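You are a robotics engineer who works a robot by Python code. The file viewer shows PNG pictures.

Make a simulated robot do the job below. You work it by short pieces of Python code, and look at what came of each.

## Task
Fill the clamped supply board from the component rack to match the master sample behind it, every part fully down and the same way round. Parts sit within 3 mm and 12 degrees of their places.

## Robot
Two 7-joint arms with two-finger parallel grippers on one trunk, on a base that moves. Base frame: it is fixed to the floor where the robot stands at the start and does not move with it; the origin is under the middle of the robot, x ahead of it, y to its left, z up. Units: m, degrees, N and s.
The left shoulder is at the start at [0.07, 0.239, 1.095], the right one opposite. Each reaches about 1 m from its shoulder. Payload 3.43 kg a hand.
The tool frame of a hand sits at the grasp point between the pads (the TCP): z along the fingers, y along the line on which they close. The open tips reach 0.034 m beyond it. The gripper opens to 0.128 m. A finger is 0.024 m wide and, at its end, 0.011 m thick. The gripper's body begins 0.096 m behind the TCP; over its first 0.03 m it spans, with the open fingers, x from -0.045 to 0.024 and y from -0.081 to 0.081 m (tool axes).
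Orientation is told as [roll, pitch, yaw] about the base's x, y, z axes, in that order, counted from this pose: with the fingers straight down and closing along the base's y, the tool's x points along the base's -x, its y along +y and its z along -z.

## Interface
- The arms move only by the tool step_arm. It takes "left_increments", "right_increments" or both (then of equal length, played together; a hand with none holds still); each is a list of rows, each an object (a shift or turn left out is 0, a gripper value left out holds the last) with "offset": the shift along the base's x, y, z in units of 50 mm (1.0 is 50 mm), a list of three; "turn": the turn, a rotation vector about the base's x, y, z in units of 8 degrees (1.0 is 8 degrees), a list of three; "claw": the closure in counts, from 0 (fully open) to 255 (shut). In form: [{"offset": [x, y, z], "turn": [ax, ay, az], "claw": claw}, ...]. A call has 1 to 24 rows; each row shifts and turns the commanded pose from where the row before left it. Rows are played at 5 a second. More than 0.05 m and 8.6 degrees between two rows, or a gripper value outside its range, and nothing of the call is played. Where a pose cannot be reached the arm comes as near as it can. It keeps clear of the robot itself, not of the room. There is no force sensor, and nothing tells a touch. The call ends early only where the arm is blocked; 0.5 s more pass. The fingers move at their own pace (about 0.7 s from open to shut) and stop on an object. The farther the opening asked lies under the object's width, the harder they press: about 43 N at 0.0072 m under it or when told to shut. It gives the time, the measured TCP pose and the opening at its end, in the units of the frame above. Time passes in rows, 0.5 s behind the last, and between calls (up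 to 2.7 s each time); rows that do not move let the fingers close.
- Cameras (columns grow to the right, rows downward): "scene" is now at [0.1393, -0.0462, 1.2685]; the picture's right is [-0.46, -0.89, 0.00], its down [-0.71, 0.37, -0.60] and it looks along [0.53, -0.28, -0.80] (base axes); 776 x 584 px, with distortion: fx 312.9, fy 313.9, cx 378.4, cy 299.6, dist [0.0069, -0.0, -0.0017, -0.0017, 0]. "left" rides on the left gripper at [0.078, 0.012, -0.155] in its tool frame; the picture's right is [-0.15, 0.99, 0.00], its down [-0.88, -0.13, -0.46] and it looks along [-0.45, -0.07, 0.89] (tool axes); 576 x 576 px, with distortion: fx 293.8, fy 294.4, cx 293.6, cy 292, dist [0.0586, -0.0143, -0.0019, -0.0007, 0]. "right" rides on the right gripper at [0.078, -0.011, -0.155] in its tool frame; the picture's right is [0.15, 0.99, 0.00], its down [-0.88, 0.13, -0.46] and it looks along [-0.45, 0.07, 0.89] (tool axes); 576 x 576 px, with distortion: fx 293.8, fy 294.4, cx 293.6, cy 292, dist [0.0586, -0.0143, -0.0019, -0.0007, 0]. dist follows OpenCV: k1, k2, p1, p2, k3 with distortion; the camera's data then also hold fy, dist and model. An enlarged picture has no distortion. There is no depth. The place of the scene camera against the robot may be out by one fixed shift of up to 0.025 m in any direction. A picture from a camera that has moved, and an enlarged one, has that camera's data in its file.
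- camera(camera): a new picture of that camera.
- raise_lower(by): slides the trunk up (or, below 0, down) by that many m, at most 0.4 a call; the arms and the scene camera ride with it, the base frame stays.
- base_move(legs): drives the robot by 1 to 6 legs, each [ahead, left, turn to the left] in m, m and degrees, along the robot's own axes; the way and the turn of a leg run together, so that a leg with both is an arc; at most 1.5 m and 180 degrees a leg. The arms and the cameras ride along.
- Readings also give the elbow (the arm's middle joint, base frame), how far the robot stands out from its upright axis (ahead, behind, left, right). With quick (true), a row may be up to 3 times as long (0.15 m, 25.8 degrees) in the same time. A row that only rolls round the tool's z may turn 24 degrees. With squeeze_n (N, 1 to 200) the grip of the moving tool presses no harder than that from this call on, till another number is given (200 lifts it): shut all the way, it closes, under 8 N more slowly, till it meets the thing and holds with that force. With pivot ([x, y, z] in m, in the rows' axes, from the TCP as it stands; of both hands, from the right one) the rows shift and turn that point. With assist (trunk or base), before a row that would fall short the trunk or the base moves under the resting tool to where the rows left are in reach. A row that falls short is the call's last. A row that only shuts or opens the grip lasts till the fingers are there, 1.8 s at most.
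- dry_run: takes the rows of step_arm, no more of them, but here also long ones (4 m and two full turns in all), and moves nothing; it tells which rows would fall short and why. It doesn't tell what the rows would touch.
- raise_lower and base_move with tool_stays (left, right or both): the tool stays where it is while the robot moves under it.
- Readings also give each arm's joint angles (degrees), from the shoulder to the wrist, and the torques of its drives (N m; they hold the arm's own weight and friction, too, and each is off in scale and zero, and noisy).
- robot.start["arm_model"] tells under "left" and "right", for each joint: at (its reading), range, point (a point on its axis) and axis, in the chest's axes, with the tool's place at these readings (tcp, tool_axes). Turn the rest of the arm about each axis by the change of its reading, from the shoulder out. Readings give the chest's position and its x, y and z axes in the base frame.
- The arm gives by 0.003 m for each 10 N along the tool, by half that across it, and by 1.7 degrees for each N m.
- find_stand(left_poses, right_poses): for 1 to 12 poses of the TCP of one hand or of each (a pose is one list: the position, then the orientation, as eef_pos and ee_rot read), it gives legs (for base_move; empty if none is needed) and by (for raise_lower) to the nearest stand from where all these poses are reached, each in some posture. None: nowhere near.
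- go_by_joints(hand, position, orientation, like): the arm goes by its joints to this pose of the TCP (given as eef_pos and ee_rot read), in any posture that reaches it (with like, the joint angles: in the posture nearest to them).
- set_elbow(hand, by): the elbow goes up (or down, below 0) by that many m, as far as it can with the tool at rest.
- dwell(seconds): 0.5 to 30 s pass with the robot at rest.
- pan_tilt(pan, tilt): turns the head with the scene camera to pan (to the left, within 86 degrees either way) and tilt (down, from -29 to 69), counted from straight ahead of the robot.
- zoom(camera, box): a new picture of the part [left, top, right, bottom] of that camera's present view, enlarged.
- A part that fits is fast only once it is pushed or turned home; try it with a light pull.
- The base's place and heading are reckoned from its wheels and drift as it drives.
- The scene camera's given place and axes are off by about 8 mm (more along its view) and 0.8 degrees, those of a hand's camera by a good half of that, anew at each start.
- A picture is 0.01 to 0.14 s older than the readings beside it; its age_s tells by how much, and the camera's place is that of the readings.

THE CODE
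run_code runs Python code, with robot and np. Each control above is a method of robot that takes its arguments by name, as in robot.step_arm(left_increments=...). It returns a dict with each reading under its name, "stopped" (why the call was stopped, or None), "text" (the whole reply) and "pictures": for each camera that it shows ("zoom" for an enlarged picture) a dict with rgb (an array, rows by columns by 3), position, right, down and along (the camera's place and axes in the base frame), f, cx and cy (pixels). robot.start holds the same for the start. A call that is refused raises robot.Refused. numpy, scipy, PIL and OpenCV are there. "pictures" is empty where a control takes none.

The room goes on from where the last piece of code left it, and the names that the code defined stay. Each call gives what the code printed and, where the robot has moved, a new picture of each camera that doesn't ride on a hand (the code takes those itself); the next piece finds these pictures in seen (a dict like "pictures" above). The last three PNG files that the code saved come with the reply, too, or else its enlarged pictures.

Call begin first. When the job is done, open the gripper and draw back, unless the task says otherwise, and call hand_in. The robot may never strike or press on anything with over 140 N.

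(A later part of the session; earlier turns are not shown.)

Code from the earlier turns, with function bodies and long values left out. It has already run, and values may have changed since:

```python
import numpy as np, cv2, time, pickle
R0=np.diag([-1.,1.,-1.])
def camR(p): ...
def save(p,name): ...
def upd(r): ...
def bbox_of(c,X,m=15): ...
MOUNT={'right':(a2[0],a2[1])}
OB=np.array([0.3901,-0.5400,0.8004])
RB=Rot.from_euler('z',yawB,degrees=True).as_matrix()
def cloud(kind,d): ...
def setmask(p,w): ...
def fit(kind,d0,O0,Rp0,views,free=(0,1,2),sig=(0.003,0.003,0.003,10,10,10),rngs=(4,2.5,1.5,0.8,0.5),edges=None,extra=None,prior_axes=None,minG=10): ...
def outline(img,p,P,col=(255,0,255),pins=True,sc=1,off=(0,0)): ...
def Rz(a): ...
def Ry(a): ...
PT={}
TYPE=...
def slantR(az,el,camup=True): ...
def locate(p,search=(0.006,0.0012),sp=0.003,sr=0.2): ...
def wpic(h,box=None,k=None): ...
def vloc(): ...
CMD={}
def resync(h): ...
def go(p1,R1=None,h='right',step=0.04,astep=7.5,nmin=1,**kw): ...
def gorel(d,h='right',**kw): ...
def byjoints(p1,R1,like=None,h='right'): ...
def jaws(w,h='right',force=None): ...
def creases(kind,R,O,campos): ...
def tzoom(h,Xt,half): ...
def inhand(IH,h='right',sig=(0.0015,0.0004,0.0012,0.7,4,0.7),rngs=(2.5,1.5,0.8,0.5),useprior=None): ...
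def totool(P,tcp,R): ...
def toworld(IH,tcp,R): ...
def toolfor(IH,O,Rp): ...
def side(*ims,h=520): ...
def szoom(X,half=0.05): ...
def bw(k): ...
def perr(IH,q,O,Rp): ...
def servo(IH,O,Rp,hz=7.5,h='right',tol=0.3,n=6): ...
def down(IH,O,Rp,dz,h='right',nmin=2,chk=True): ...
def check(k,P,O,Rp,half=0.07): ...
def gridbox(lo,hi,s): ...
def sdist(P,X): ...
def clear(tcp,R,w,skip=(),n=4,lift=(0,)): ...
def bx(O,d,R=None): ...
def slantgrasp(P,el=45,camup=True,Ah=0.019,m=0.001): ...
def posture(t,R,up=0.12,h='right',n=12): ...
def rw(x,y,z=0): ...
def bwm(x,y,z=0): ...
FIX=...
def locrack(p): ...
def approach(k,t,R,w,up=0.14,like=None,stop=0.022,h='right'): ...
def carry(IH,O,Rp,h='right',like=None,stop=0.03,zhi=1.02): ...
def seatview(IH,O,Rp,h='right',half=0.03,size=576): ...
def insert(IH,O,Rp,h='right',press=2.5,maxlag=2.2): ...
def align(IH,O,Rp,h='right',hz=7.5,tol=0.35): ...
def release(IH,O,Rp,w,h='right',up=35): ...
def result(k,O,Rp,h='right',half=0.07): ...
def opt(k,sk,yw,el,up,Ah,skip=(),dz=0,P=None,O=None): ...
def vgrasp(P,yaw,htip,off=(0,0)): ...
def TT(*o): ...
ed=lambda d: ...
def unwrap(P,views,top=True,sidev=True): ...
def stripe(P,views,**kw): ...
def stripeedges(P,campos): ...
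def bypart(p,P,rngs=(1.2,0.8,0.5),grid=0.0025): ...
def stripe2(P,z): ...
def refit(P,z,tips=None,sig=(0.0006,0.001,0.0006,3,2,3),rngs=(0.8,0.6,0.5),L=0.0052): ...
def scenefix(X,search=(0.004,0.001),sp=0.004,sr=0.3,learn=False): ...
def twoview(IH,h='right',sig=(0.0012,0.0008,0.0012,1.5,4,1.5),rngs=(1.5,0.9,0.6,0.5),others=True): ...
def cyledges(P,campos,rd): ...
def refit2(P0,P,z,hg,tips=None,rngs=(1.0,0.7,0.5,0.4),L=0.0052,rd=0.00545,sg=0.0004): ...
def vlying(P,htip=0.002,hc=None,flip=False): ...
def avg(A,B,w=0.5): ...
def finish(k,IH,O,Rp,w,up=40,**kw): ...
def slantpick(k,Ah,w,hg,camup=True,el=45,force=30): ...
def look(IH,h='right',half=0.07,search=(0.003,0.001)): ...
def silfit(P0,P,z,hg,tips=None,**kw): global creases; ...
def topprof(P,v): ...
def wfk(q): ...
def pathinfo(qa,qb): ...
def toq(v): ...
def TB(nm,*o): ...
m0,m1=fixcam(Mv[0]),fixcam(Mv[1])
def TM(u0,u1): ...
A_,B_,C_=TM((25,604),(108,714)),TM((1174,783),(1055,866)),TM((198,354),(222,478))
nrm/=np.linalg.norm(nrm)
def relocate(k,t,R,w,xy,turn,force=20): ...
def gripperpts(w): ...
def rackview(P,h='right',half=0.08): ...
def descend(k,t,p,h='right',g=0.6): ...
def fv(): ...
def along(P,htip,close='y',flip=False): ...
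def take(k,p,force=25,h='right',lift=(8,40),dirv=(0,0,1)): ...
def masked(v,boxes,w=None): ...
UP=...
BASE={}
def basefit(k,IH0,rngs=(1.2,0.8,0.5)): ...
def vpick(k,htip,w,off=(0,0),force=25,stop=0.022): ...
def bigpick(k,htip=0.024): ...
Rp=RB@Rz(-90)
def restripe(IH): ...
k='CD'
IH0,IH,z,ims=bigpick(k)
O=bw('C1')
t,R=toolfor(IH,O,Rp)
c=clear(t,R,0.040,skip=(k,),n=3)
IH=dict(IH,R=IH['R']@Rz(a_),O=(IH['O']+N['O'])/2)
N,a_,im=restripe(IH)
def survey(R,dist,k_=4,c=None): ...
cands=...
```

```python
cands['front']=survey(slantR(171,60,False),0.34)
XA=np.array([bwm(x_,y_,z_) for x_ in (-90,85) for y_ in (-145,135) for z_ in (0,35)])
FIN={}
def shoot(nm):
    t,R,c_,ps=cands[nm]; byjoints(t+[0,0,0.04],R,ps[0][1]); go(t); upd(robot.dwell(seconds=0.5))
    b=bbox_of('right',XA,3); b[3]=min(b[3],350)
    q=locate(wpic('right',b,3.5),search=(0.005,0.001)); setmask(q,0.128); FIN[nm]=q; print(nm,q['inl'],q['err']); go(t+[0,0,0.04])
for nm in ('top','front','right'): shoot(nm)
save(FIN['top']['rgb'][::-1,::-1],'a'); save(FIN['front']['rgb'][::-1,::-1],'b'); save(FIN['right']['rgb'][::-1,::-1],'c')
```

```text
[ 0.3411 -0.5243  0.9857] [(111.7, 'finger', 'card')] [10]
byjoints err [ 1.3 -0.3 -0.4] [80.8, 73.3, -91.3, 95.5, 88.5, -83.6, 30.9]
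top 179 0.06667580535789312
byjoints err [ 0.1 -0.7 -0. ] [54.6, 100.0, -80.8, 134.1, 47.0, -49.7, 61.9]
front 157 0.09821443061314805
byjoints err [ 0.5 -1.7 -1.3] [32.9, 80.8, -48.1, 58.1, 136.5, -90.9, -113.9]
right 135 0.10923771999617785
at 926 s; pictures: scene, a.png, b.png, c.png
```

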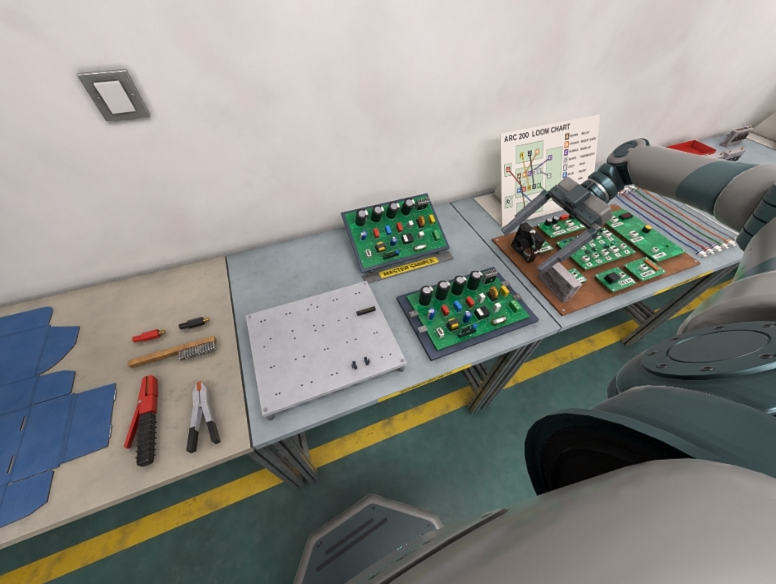

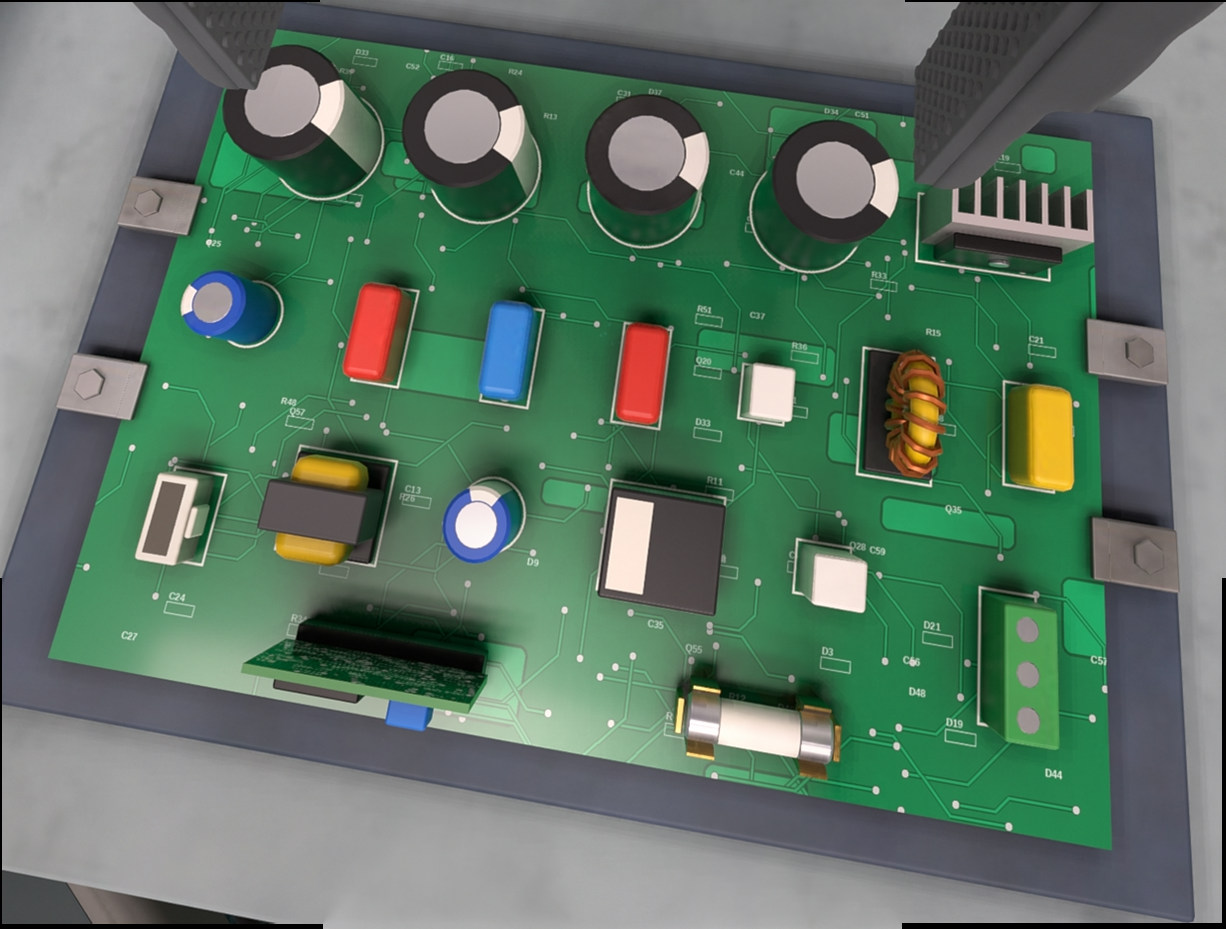

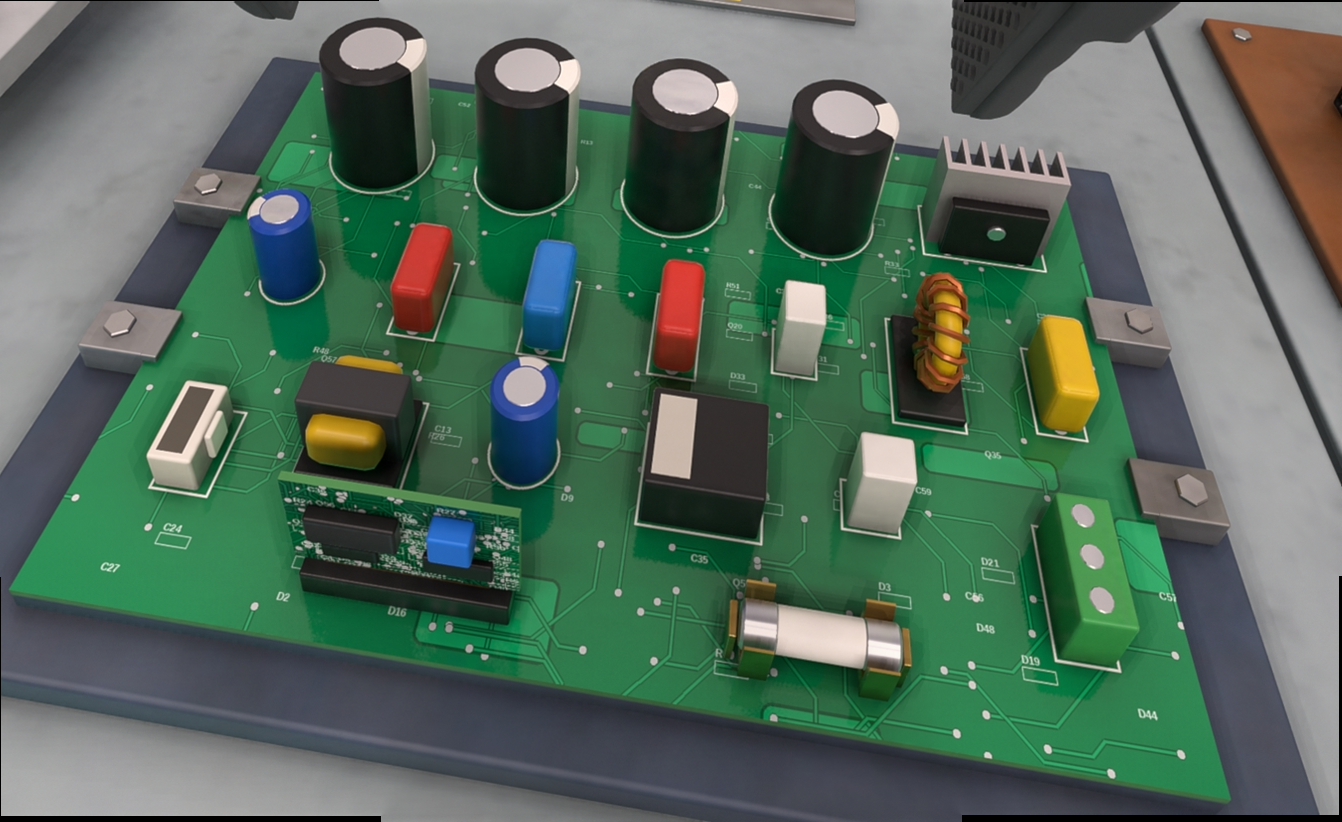

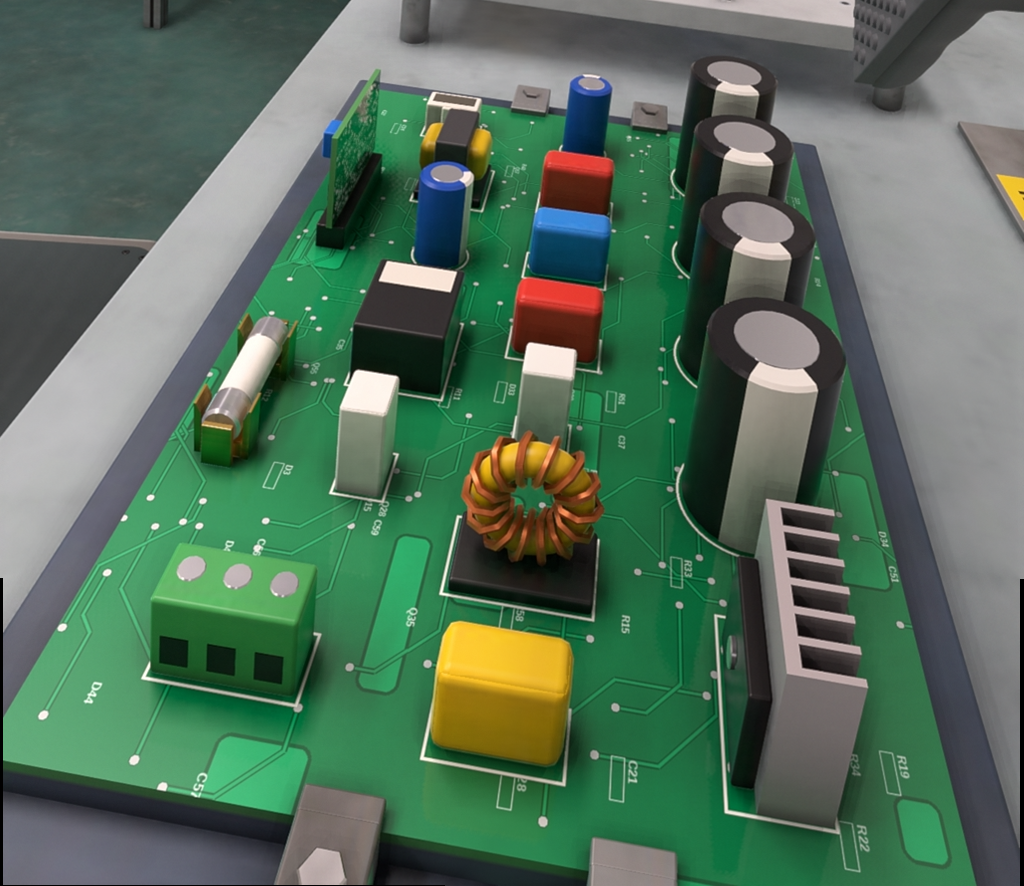

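```python
s=scenefix(OB); s['mask']=np.zeros(s['rgb'].shape[:2],np.uint8)
VV=list(FIN.values())+[s]
def body(k2):
    P=PT[k2]
    if k2 in ('tor','trafo'): return dict(BASE[k2],O=P['O'],R=P['R'])
    if k2=='hs': return dict(BASE[k2],O=P['O']+RB@np.array([0.00345,0,0]),R=P['R'])
    return {a:b for a,b in P.items() if a!='pins'}
def occl(k2,v):
    P=PT[k2]; c=P['O']+P['R'][:,2]*P['d'][2]/2; dist=lambda Q: np.linalg.norm(Q['O']+Q['R'][:,2]*Q['d'][2]/2-v['position'])
    L=[Q['O']+cloud(Q['kind'],Q['d'])@Q['R'].T for kk,Q in PT.items() if kk!=k2 and dist(Q)<dist(P)]+[P['O']+b@P['R'].T for b in UP.get(k2,[])]
    if k2=='fuse': L+=[Q['O']+cloud('box',Q['d'])@Q['R'].T for kk,Q in FIX.items() if kk.startswith('bclip') or kk.startswith('bstop')]
    return masked(v,L)
for k2 in PT:
    B=body(k2); vs=[occl(k2,v) for v in VV]
    F=fit(B['kind'],B['d'],B['O'],B['R'],vs,free=(),sig=(0.001,0.001,0.001,2,2,4),prior_axes=RB,rngs=(0.7,0.55,0.45))
    msg='%-6s shift mm %s turn %s med %.2f n %d'%(k2,(F['x'][:3]*1000).round(2),np.degrees(F['x'][3:]).round(1),F['med'],F['n'])
    if TYPE.get(k2) in ('C','bc'):
        import io,contextlib
        with contextlib.redirect_stdout(io.StringIO()): u,d=stripe(dict(F,R=B['R'],d=F['d']+[0,0,0.0003,0]),[FIN['top'],FIN['front']],sidev=False)['top']
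        msg+=' stripe %.1f'%((np.median(u)+np.median(d))/2-1.1)
    print(msg)
# register the master pictures on the same board pattern
MM=[]
for m,pts in ((m0,[((25,604),(-90.3,141)),((1174,783),(-90.3,-150.5)),((198,354),None),((1066,762),None)]),(m1,None)):
    m=dict(m); m.pop('fy',None); ey=(A_[0]-B_[0]); ey/=np.linalg.norm(ey); ex=np.cross(ey,nrm); Rm_=np.c_[ex,ey,np.cross(ex,ey)]; Om=A_[0]-Rm_@np.array([-0.0903,0.141,0])
    Tm=RB@Rm_.T; Rc=Tm@camR(m); o=OB+Tm@(m['position']-Om); t_,Rmt=MOUNT['right']
    m.update(position=o,right=Rc[:,0],down=Rc[:,1],along=Rc[:,2],R=Rc@Rmt.T); m['tcp']=o-m['R']@t_
    m=locate(m,search=(0.008,0.002,0.001),sp=0.01,sr=2); print('master',m['inl'],m['err']); MM.append(m)
im=MM[0]['rgb'].copy(); im2=FIN['front']['rgb'].copy()
for k2 in PT: outline(im,MM[0],body(k2)); outline(im2,FIN['front'],body(k2))
save(im[::-1,::-1],'a'); save(im2[::-1,::-1],'b')
```

```text
red1   shift mm [-0.37 -0.38  0.59] turn [-1.2  0.1  0.4] med 0.16 n 314
blu    shift mm [ 0.2  -1.    0.64] turn [-4.   0.3  0.7] med 0.17 n 345
yel    shift mm [-0.31  0.25  0.29] turn [0.2 0.3 0.1] med 0.17 n 425
wh1    shift mm [-0.53  0.52  0.91] turn [0.4 0.5 0.1] med 0.06 n 283
conn   shift mm [-0.27  0.24 -0.42] turn [0.9 0.5 0.3] med 0.12 n 285
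term   shift mm [ 0.17  0.21 -0.57] turn [ 0.2 -2.   0.8] med 0.13 n 541
bcA    shift mm [-0.41 -0.19 -0.35] turn [-1.7  0.6  1. ] med 0.25 n 319 stripe -1.1
bcB    shift mm [-0.34 -0.26  0.37] turn [-0.4  0.1  0.7] med 0.16 n 343 stripe -4.6
wh2    shift mm [-0.34  0.53  0.73] turn [ 2.1  0.2 -0.5] med 0.11 n 346
relay  shift mm [-0.07  0.21 -0.73] turn [-0.1 -0.8  0.3] med 0.17 n 538
CA     shift mm [-0.75 -0.12  0.68] turn [0.1 1.  1.3] med 0.16 n 540 stripe 2.2
CB     shift mm [-0.72  0.31  0.67] turn [0.8 0.9 0.1] med 0.17 n 595 stripe 2.0
red2   shift mm [-0.16 -0.16  0.63] turn [-0.4 -0.3 -0.2] med 0.14 n 334
CC     shift mm [-0.68 -0.43  0.69] turn [-0.5  0.9  0.4] med 0.17 n 523 stripe 2.9
CD     shift mm [-0.57 -0.73  0.32] turn [-1.1  1.   0.4] med 0.26 n 494 stripe 3.5
hs     shift mm [-0.15 -0.19 -0.08] turn [0.3 0.1 0.1] med 0.07 n 337
trafo  shift mm [ 0.1  -0.31 -1.12] turn [-0.  0. -0.] med 0.04 n 84
tor    shift mm [-0.58  0.55 -0.8 ] turn [ 4.7 -0.1 -0. ] med 0.07 n 237
card   shift mm [-0.25  0.42  0.78] turn [-0.2  0.7 -0. ] med 0.12 n 609
fuse   shift mm [ 0.04 -0.    0.22] turn [ 0.1 -0.8 -0. ] med 0.12 n 126
master 180 0.08687525665267272
master 176 0.07675856546844186
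at 926 s; pictures: a.png, b.png
```

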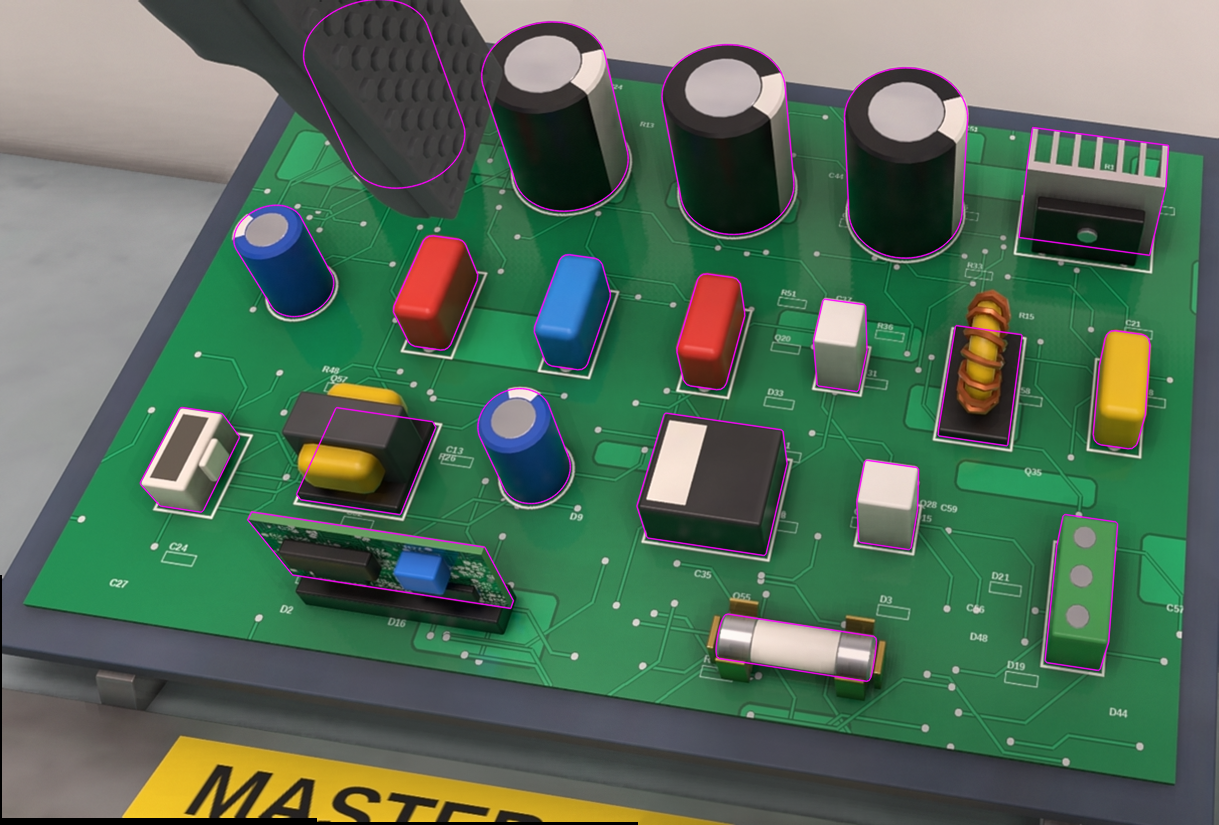

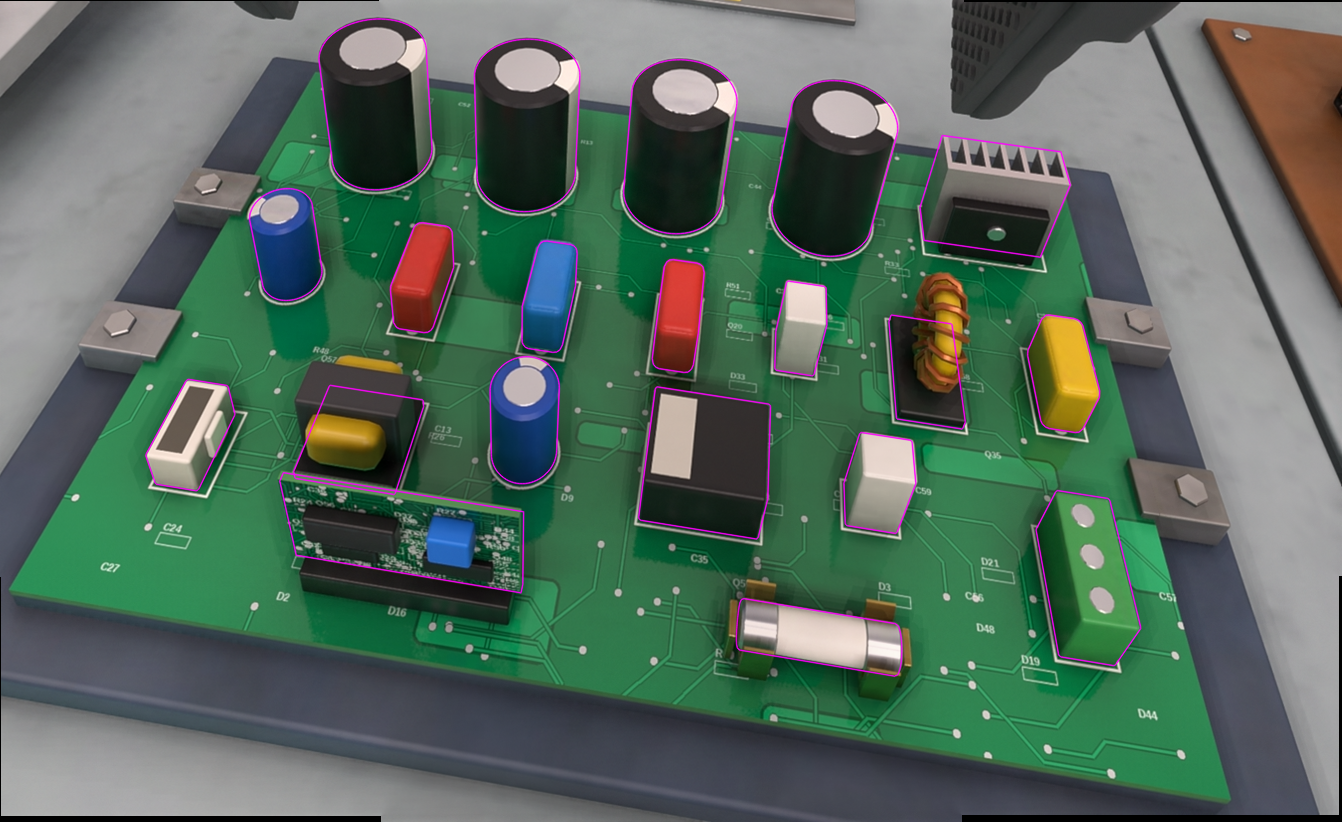

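```python
go(CMD['right'][0]+[0,0,0.08])
t=np.array([0.30,-0.62,1.15]); R=RB@R0; byjoints(t,R,posture(t,R,up=0.02)[0][1]); jaws(0.128)
r=upd(robot.dwell(seconds=3)); print(r['right_eef_pos'],r['right_opening'],r['left_eef_pos'],r['left_opening'])
s=scenefix(OB); im=s['rgb'].copy()
for k2 in PT: outline(im,s,body(k2))
save(side(s,im,h=584),'a')
```

```text
byjoints err [1.6 1.1 0.2] [21.1, 109.8, -31.8, 111.5, 104.2, -74.7, 19.3]
[0.3011, -0.6187, 1.1506] 0.1277 [0.4205, 0.3249, 1.3204] 0.1282
at 934 s; pictures: scene, a.png
```

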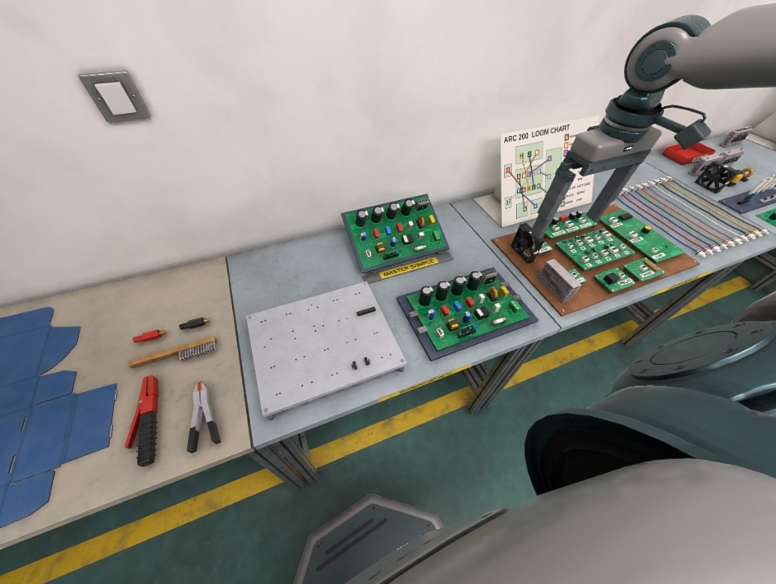

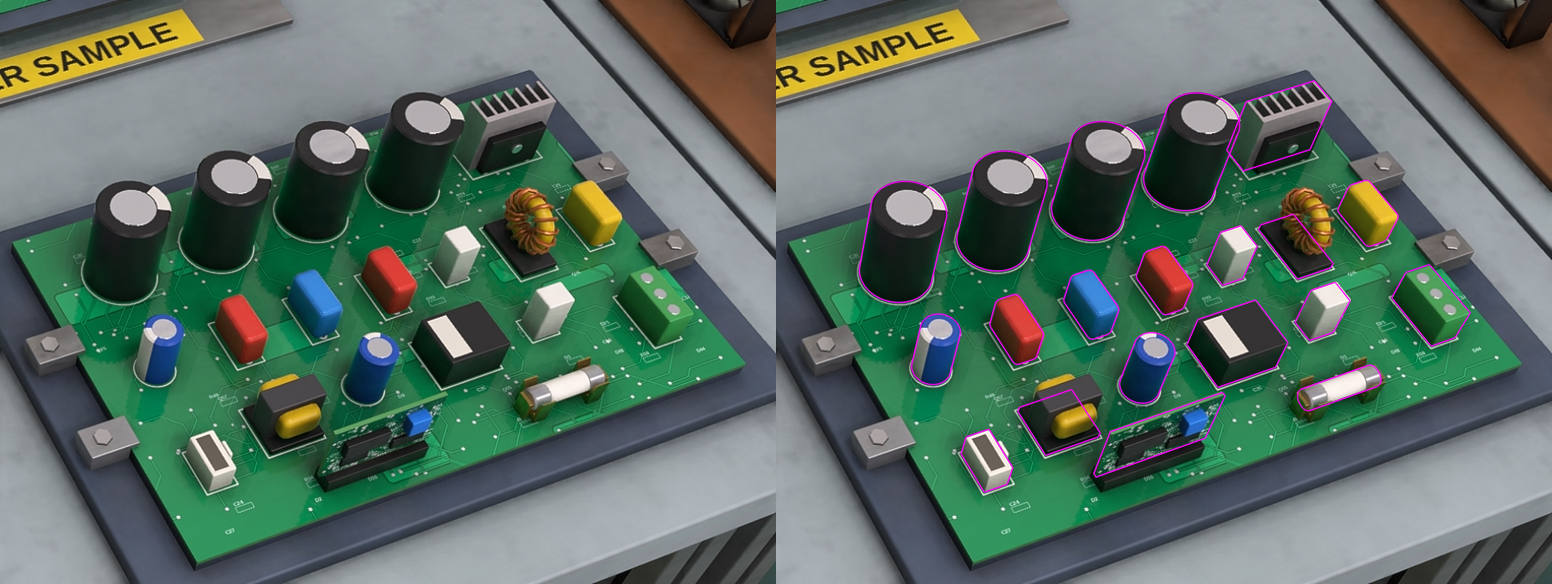

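Request:
hand_in()

```text
Handed in.
```

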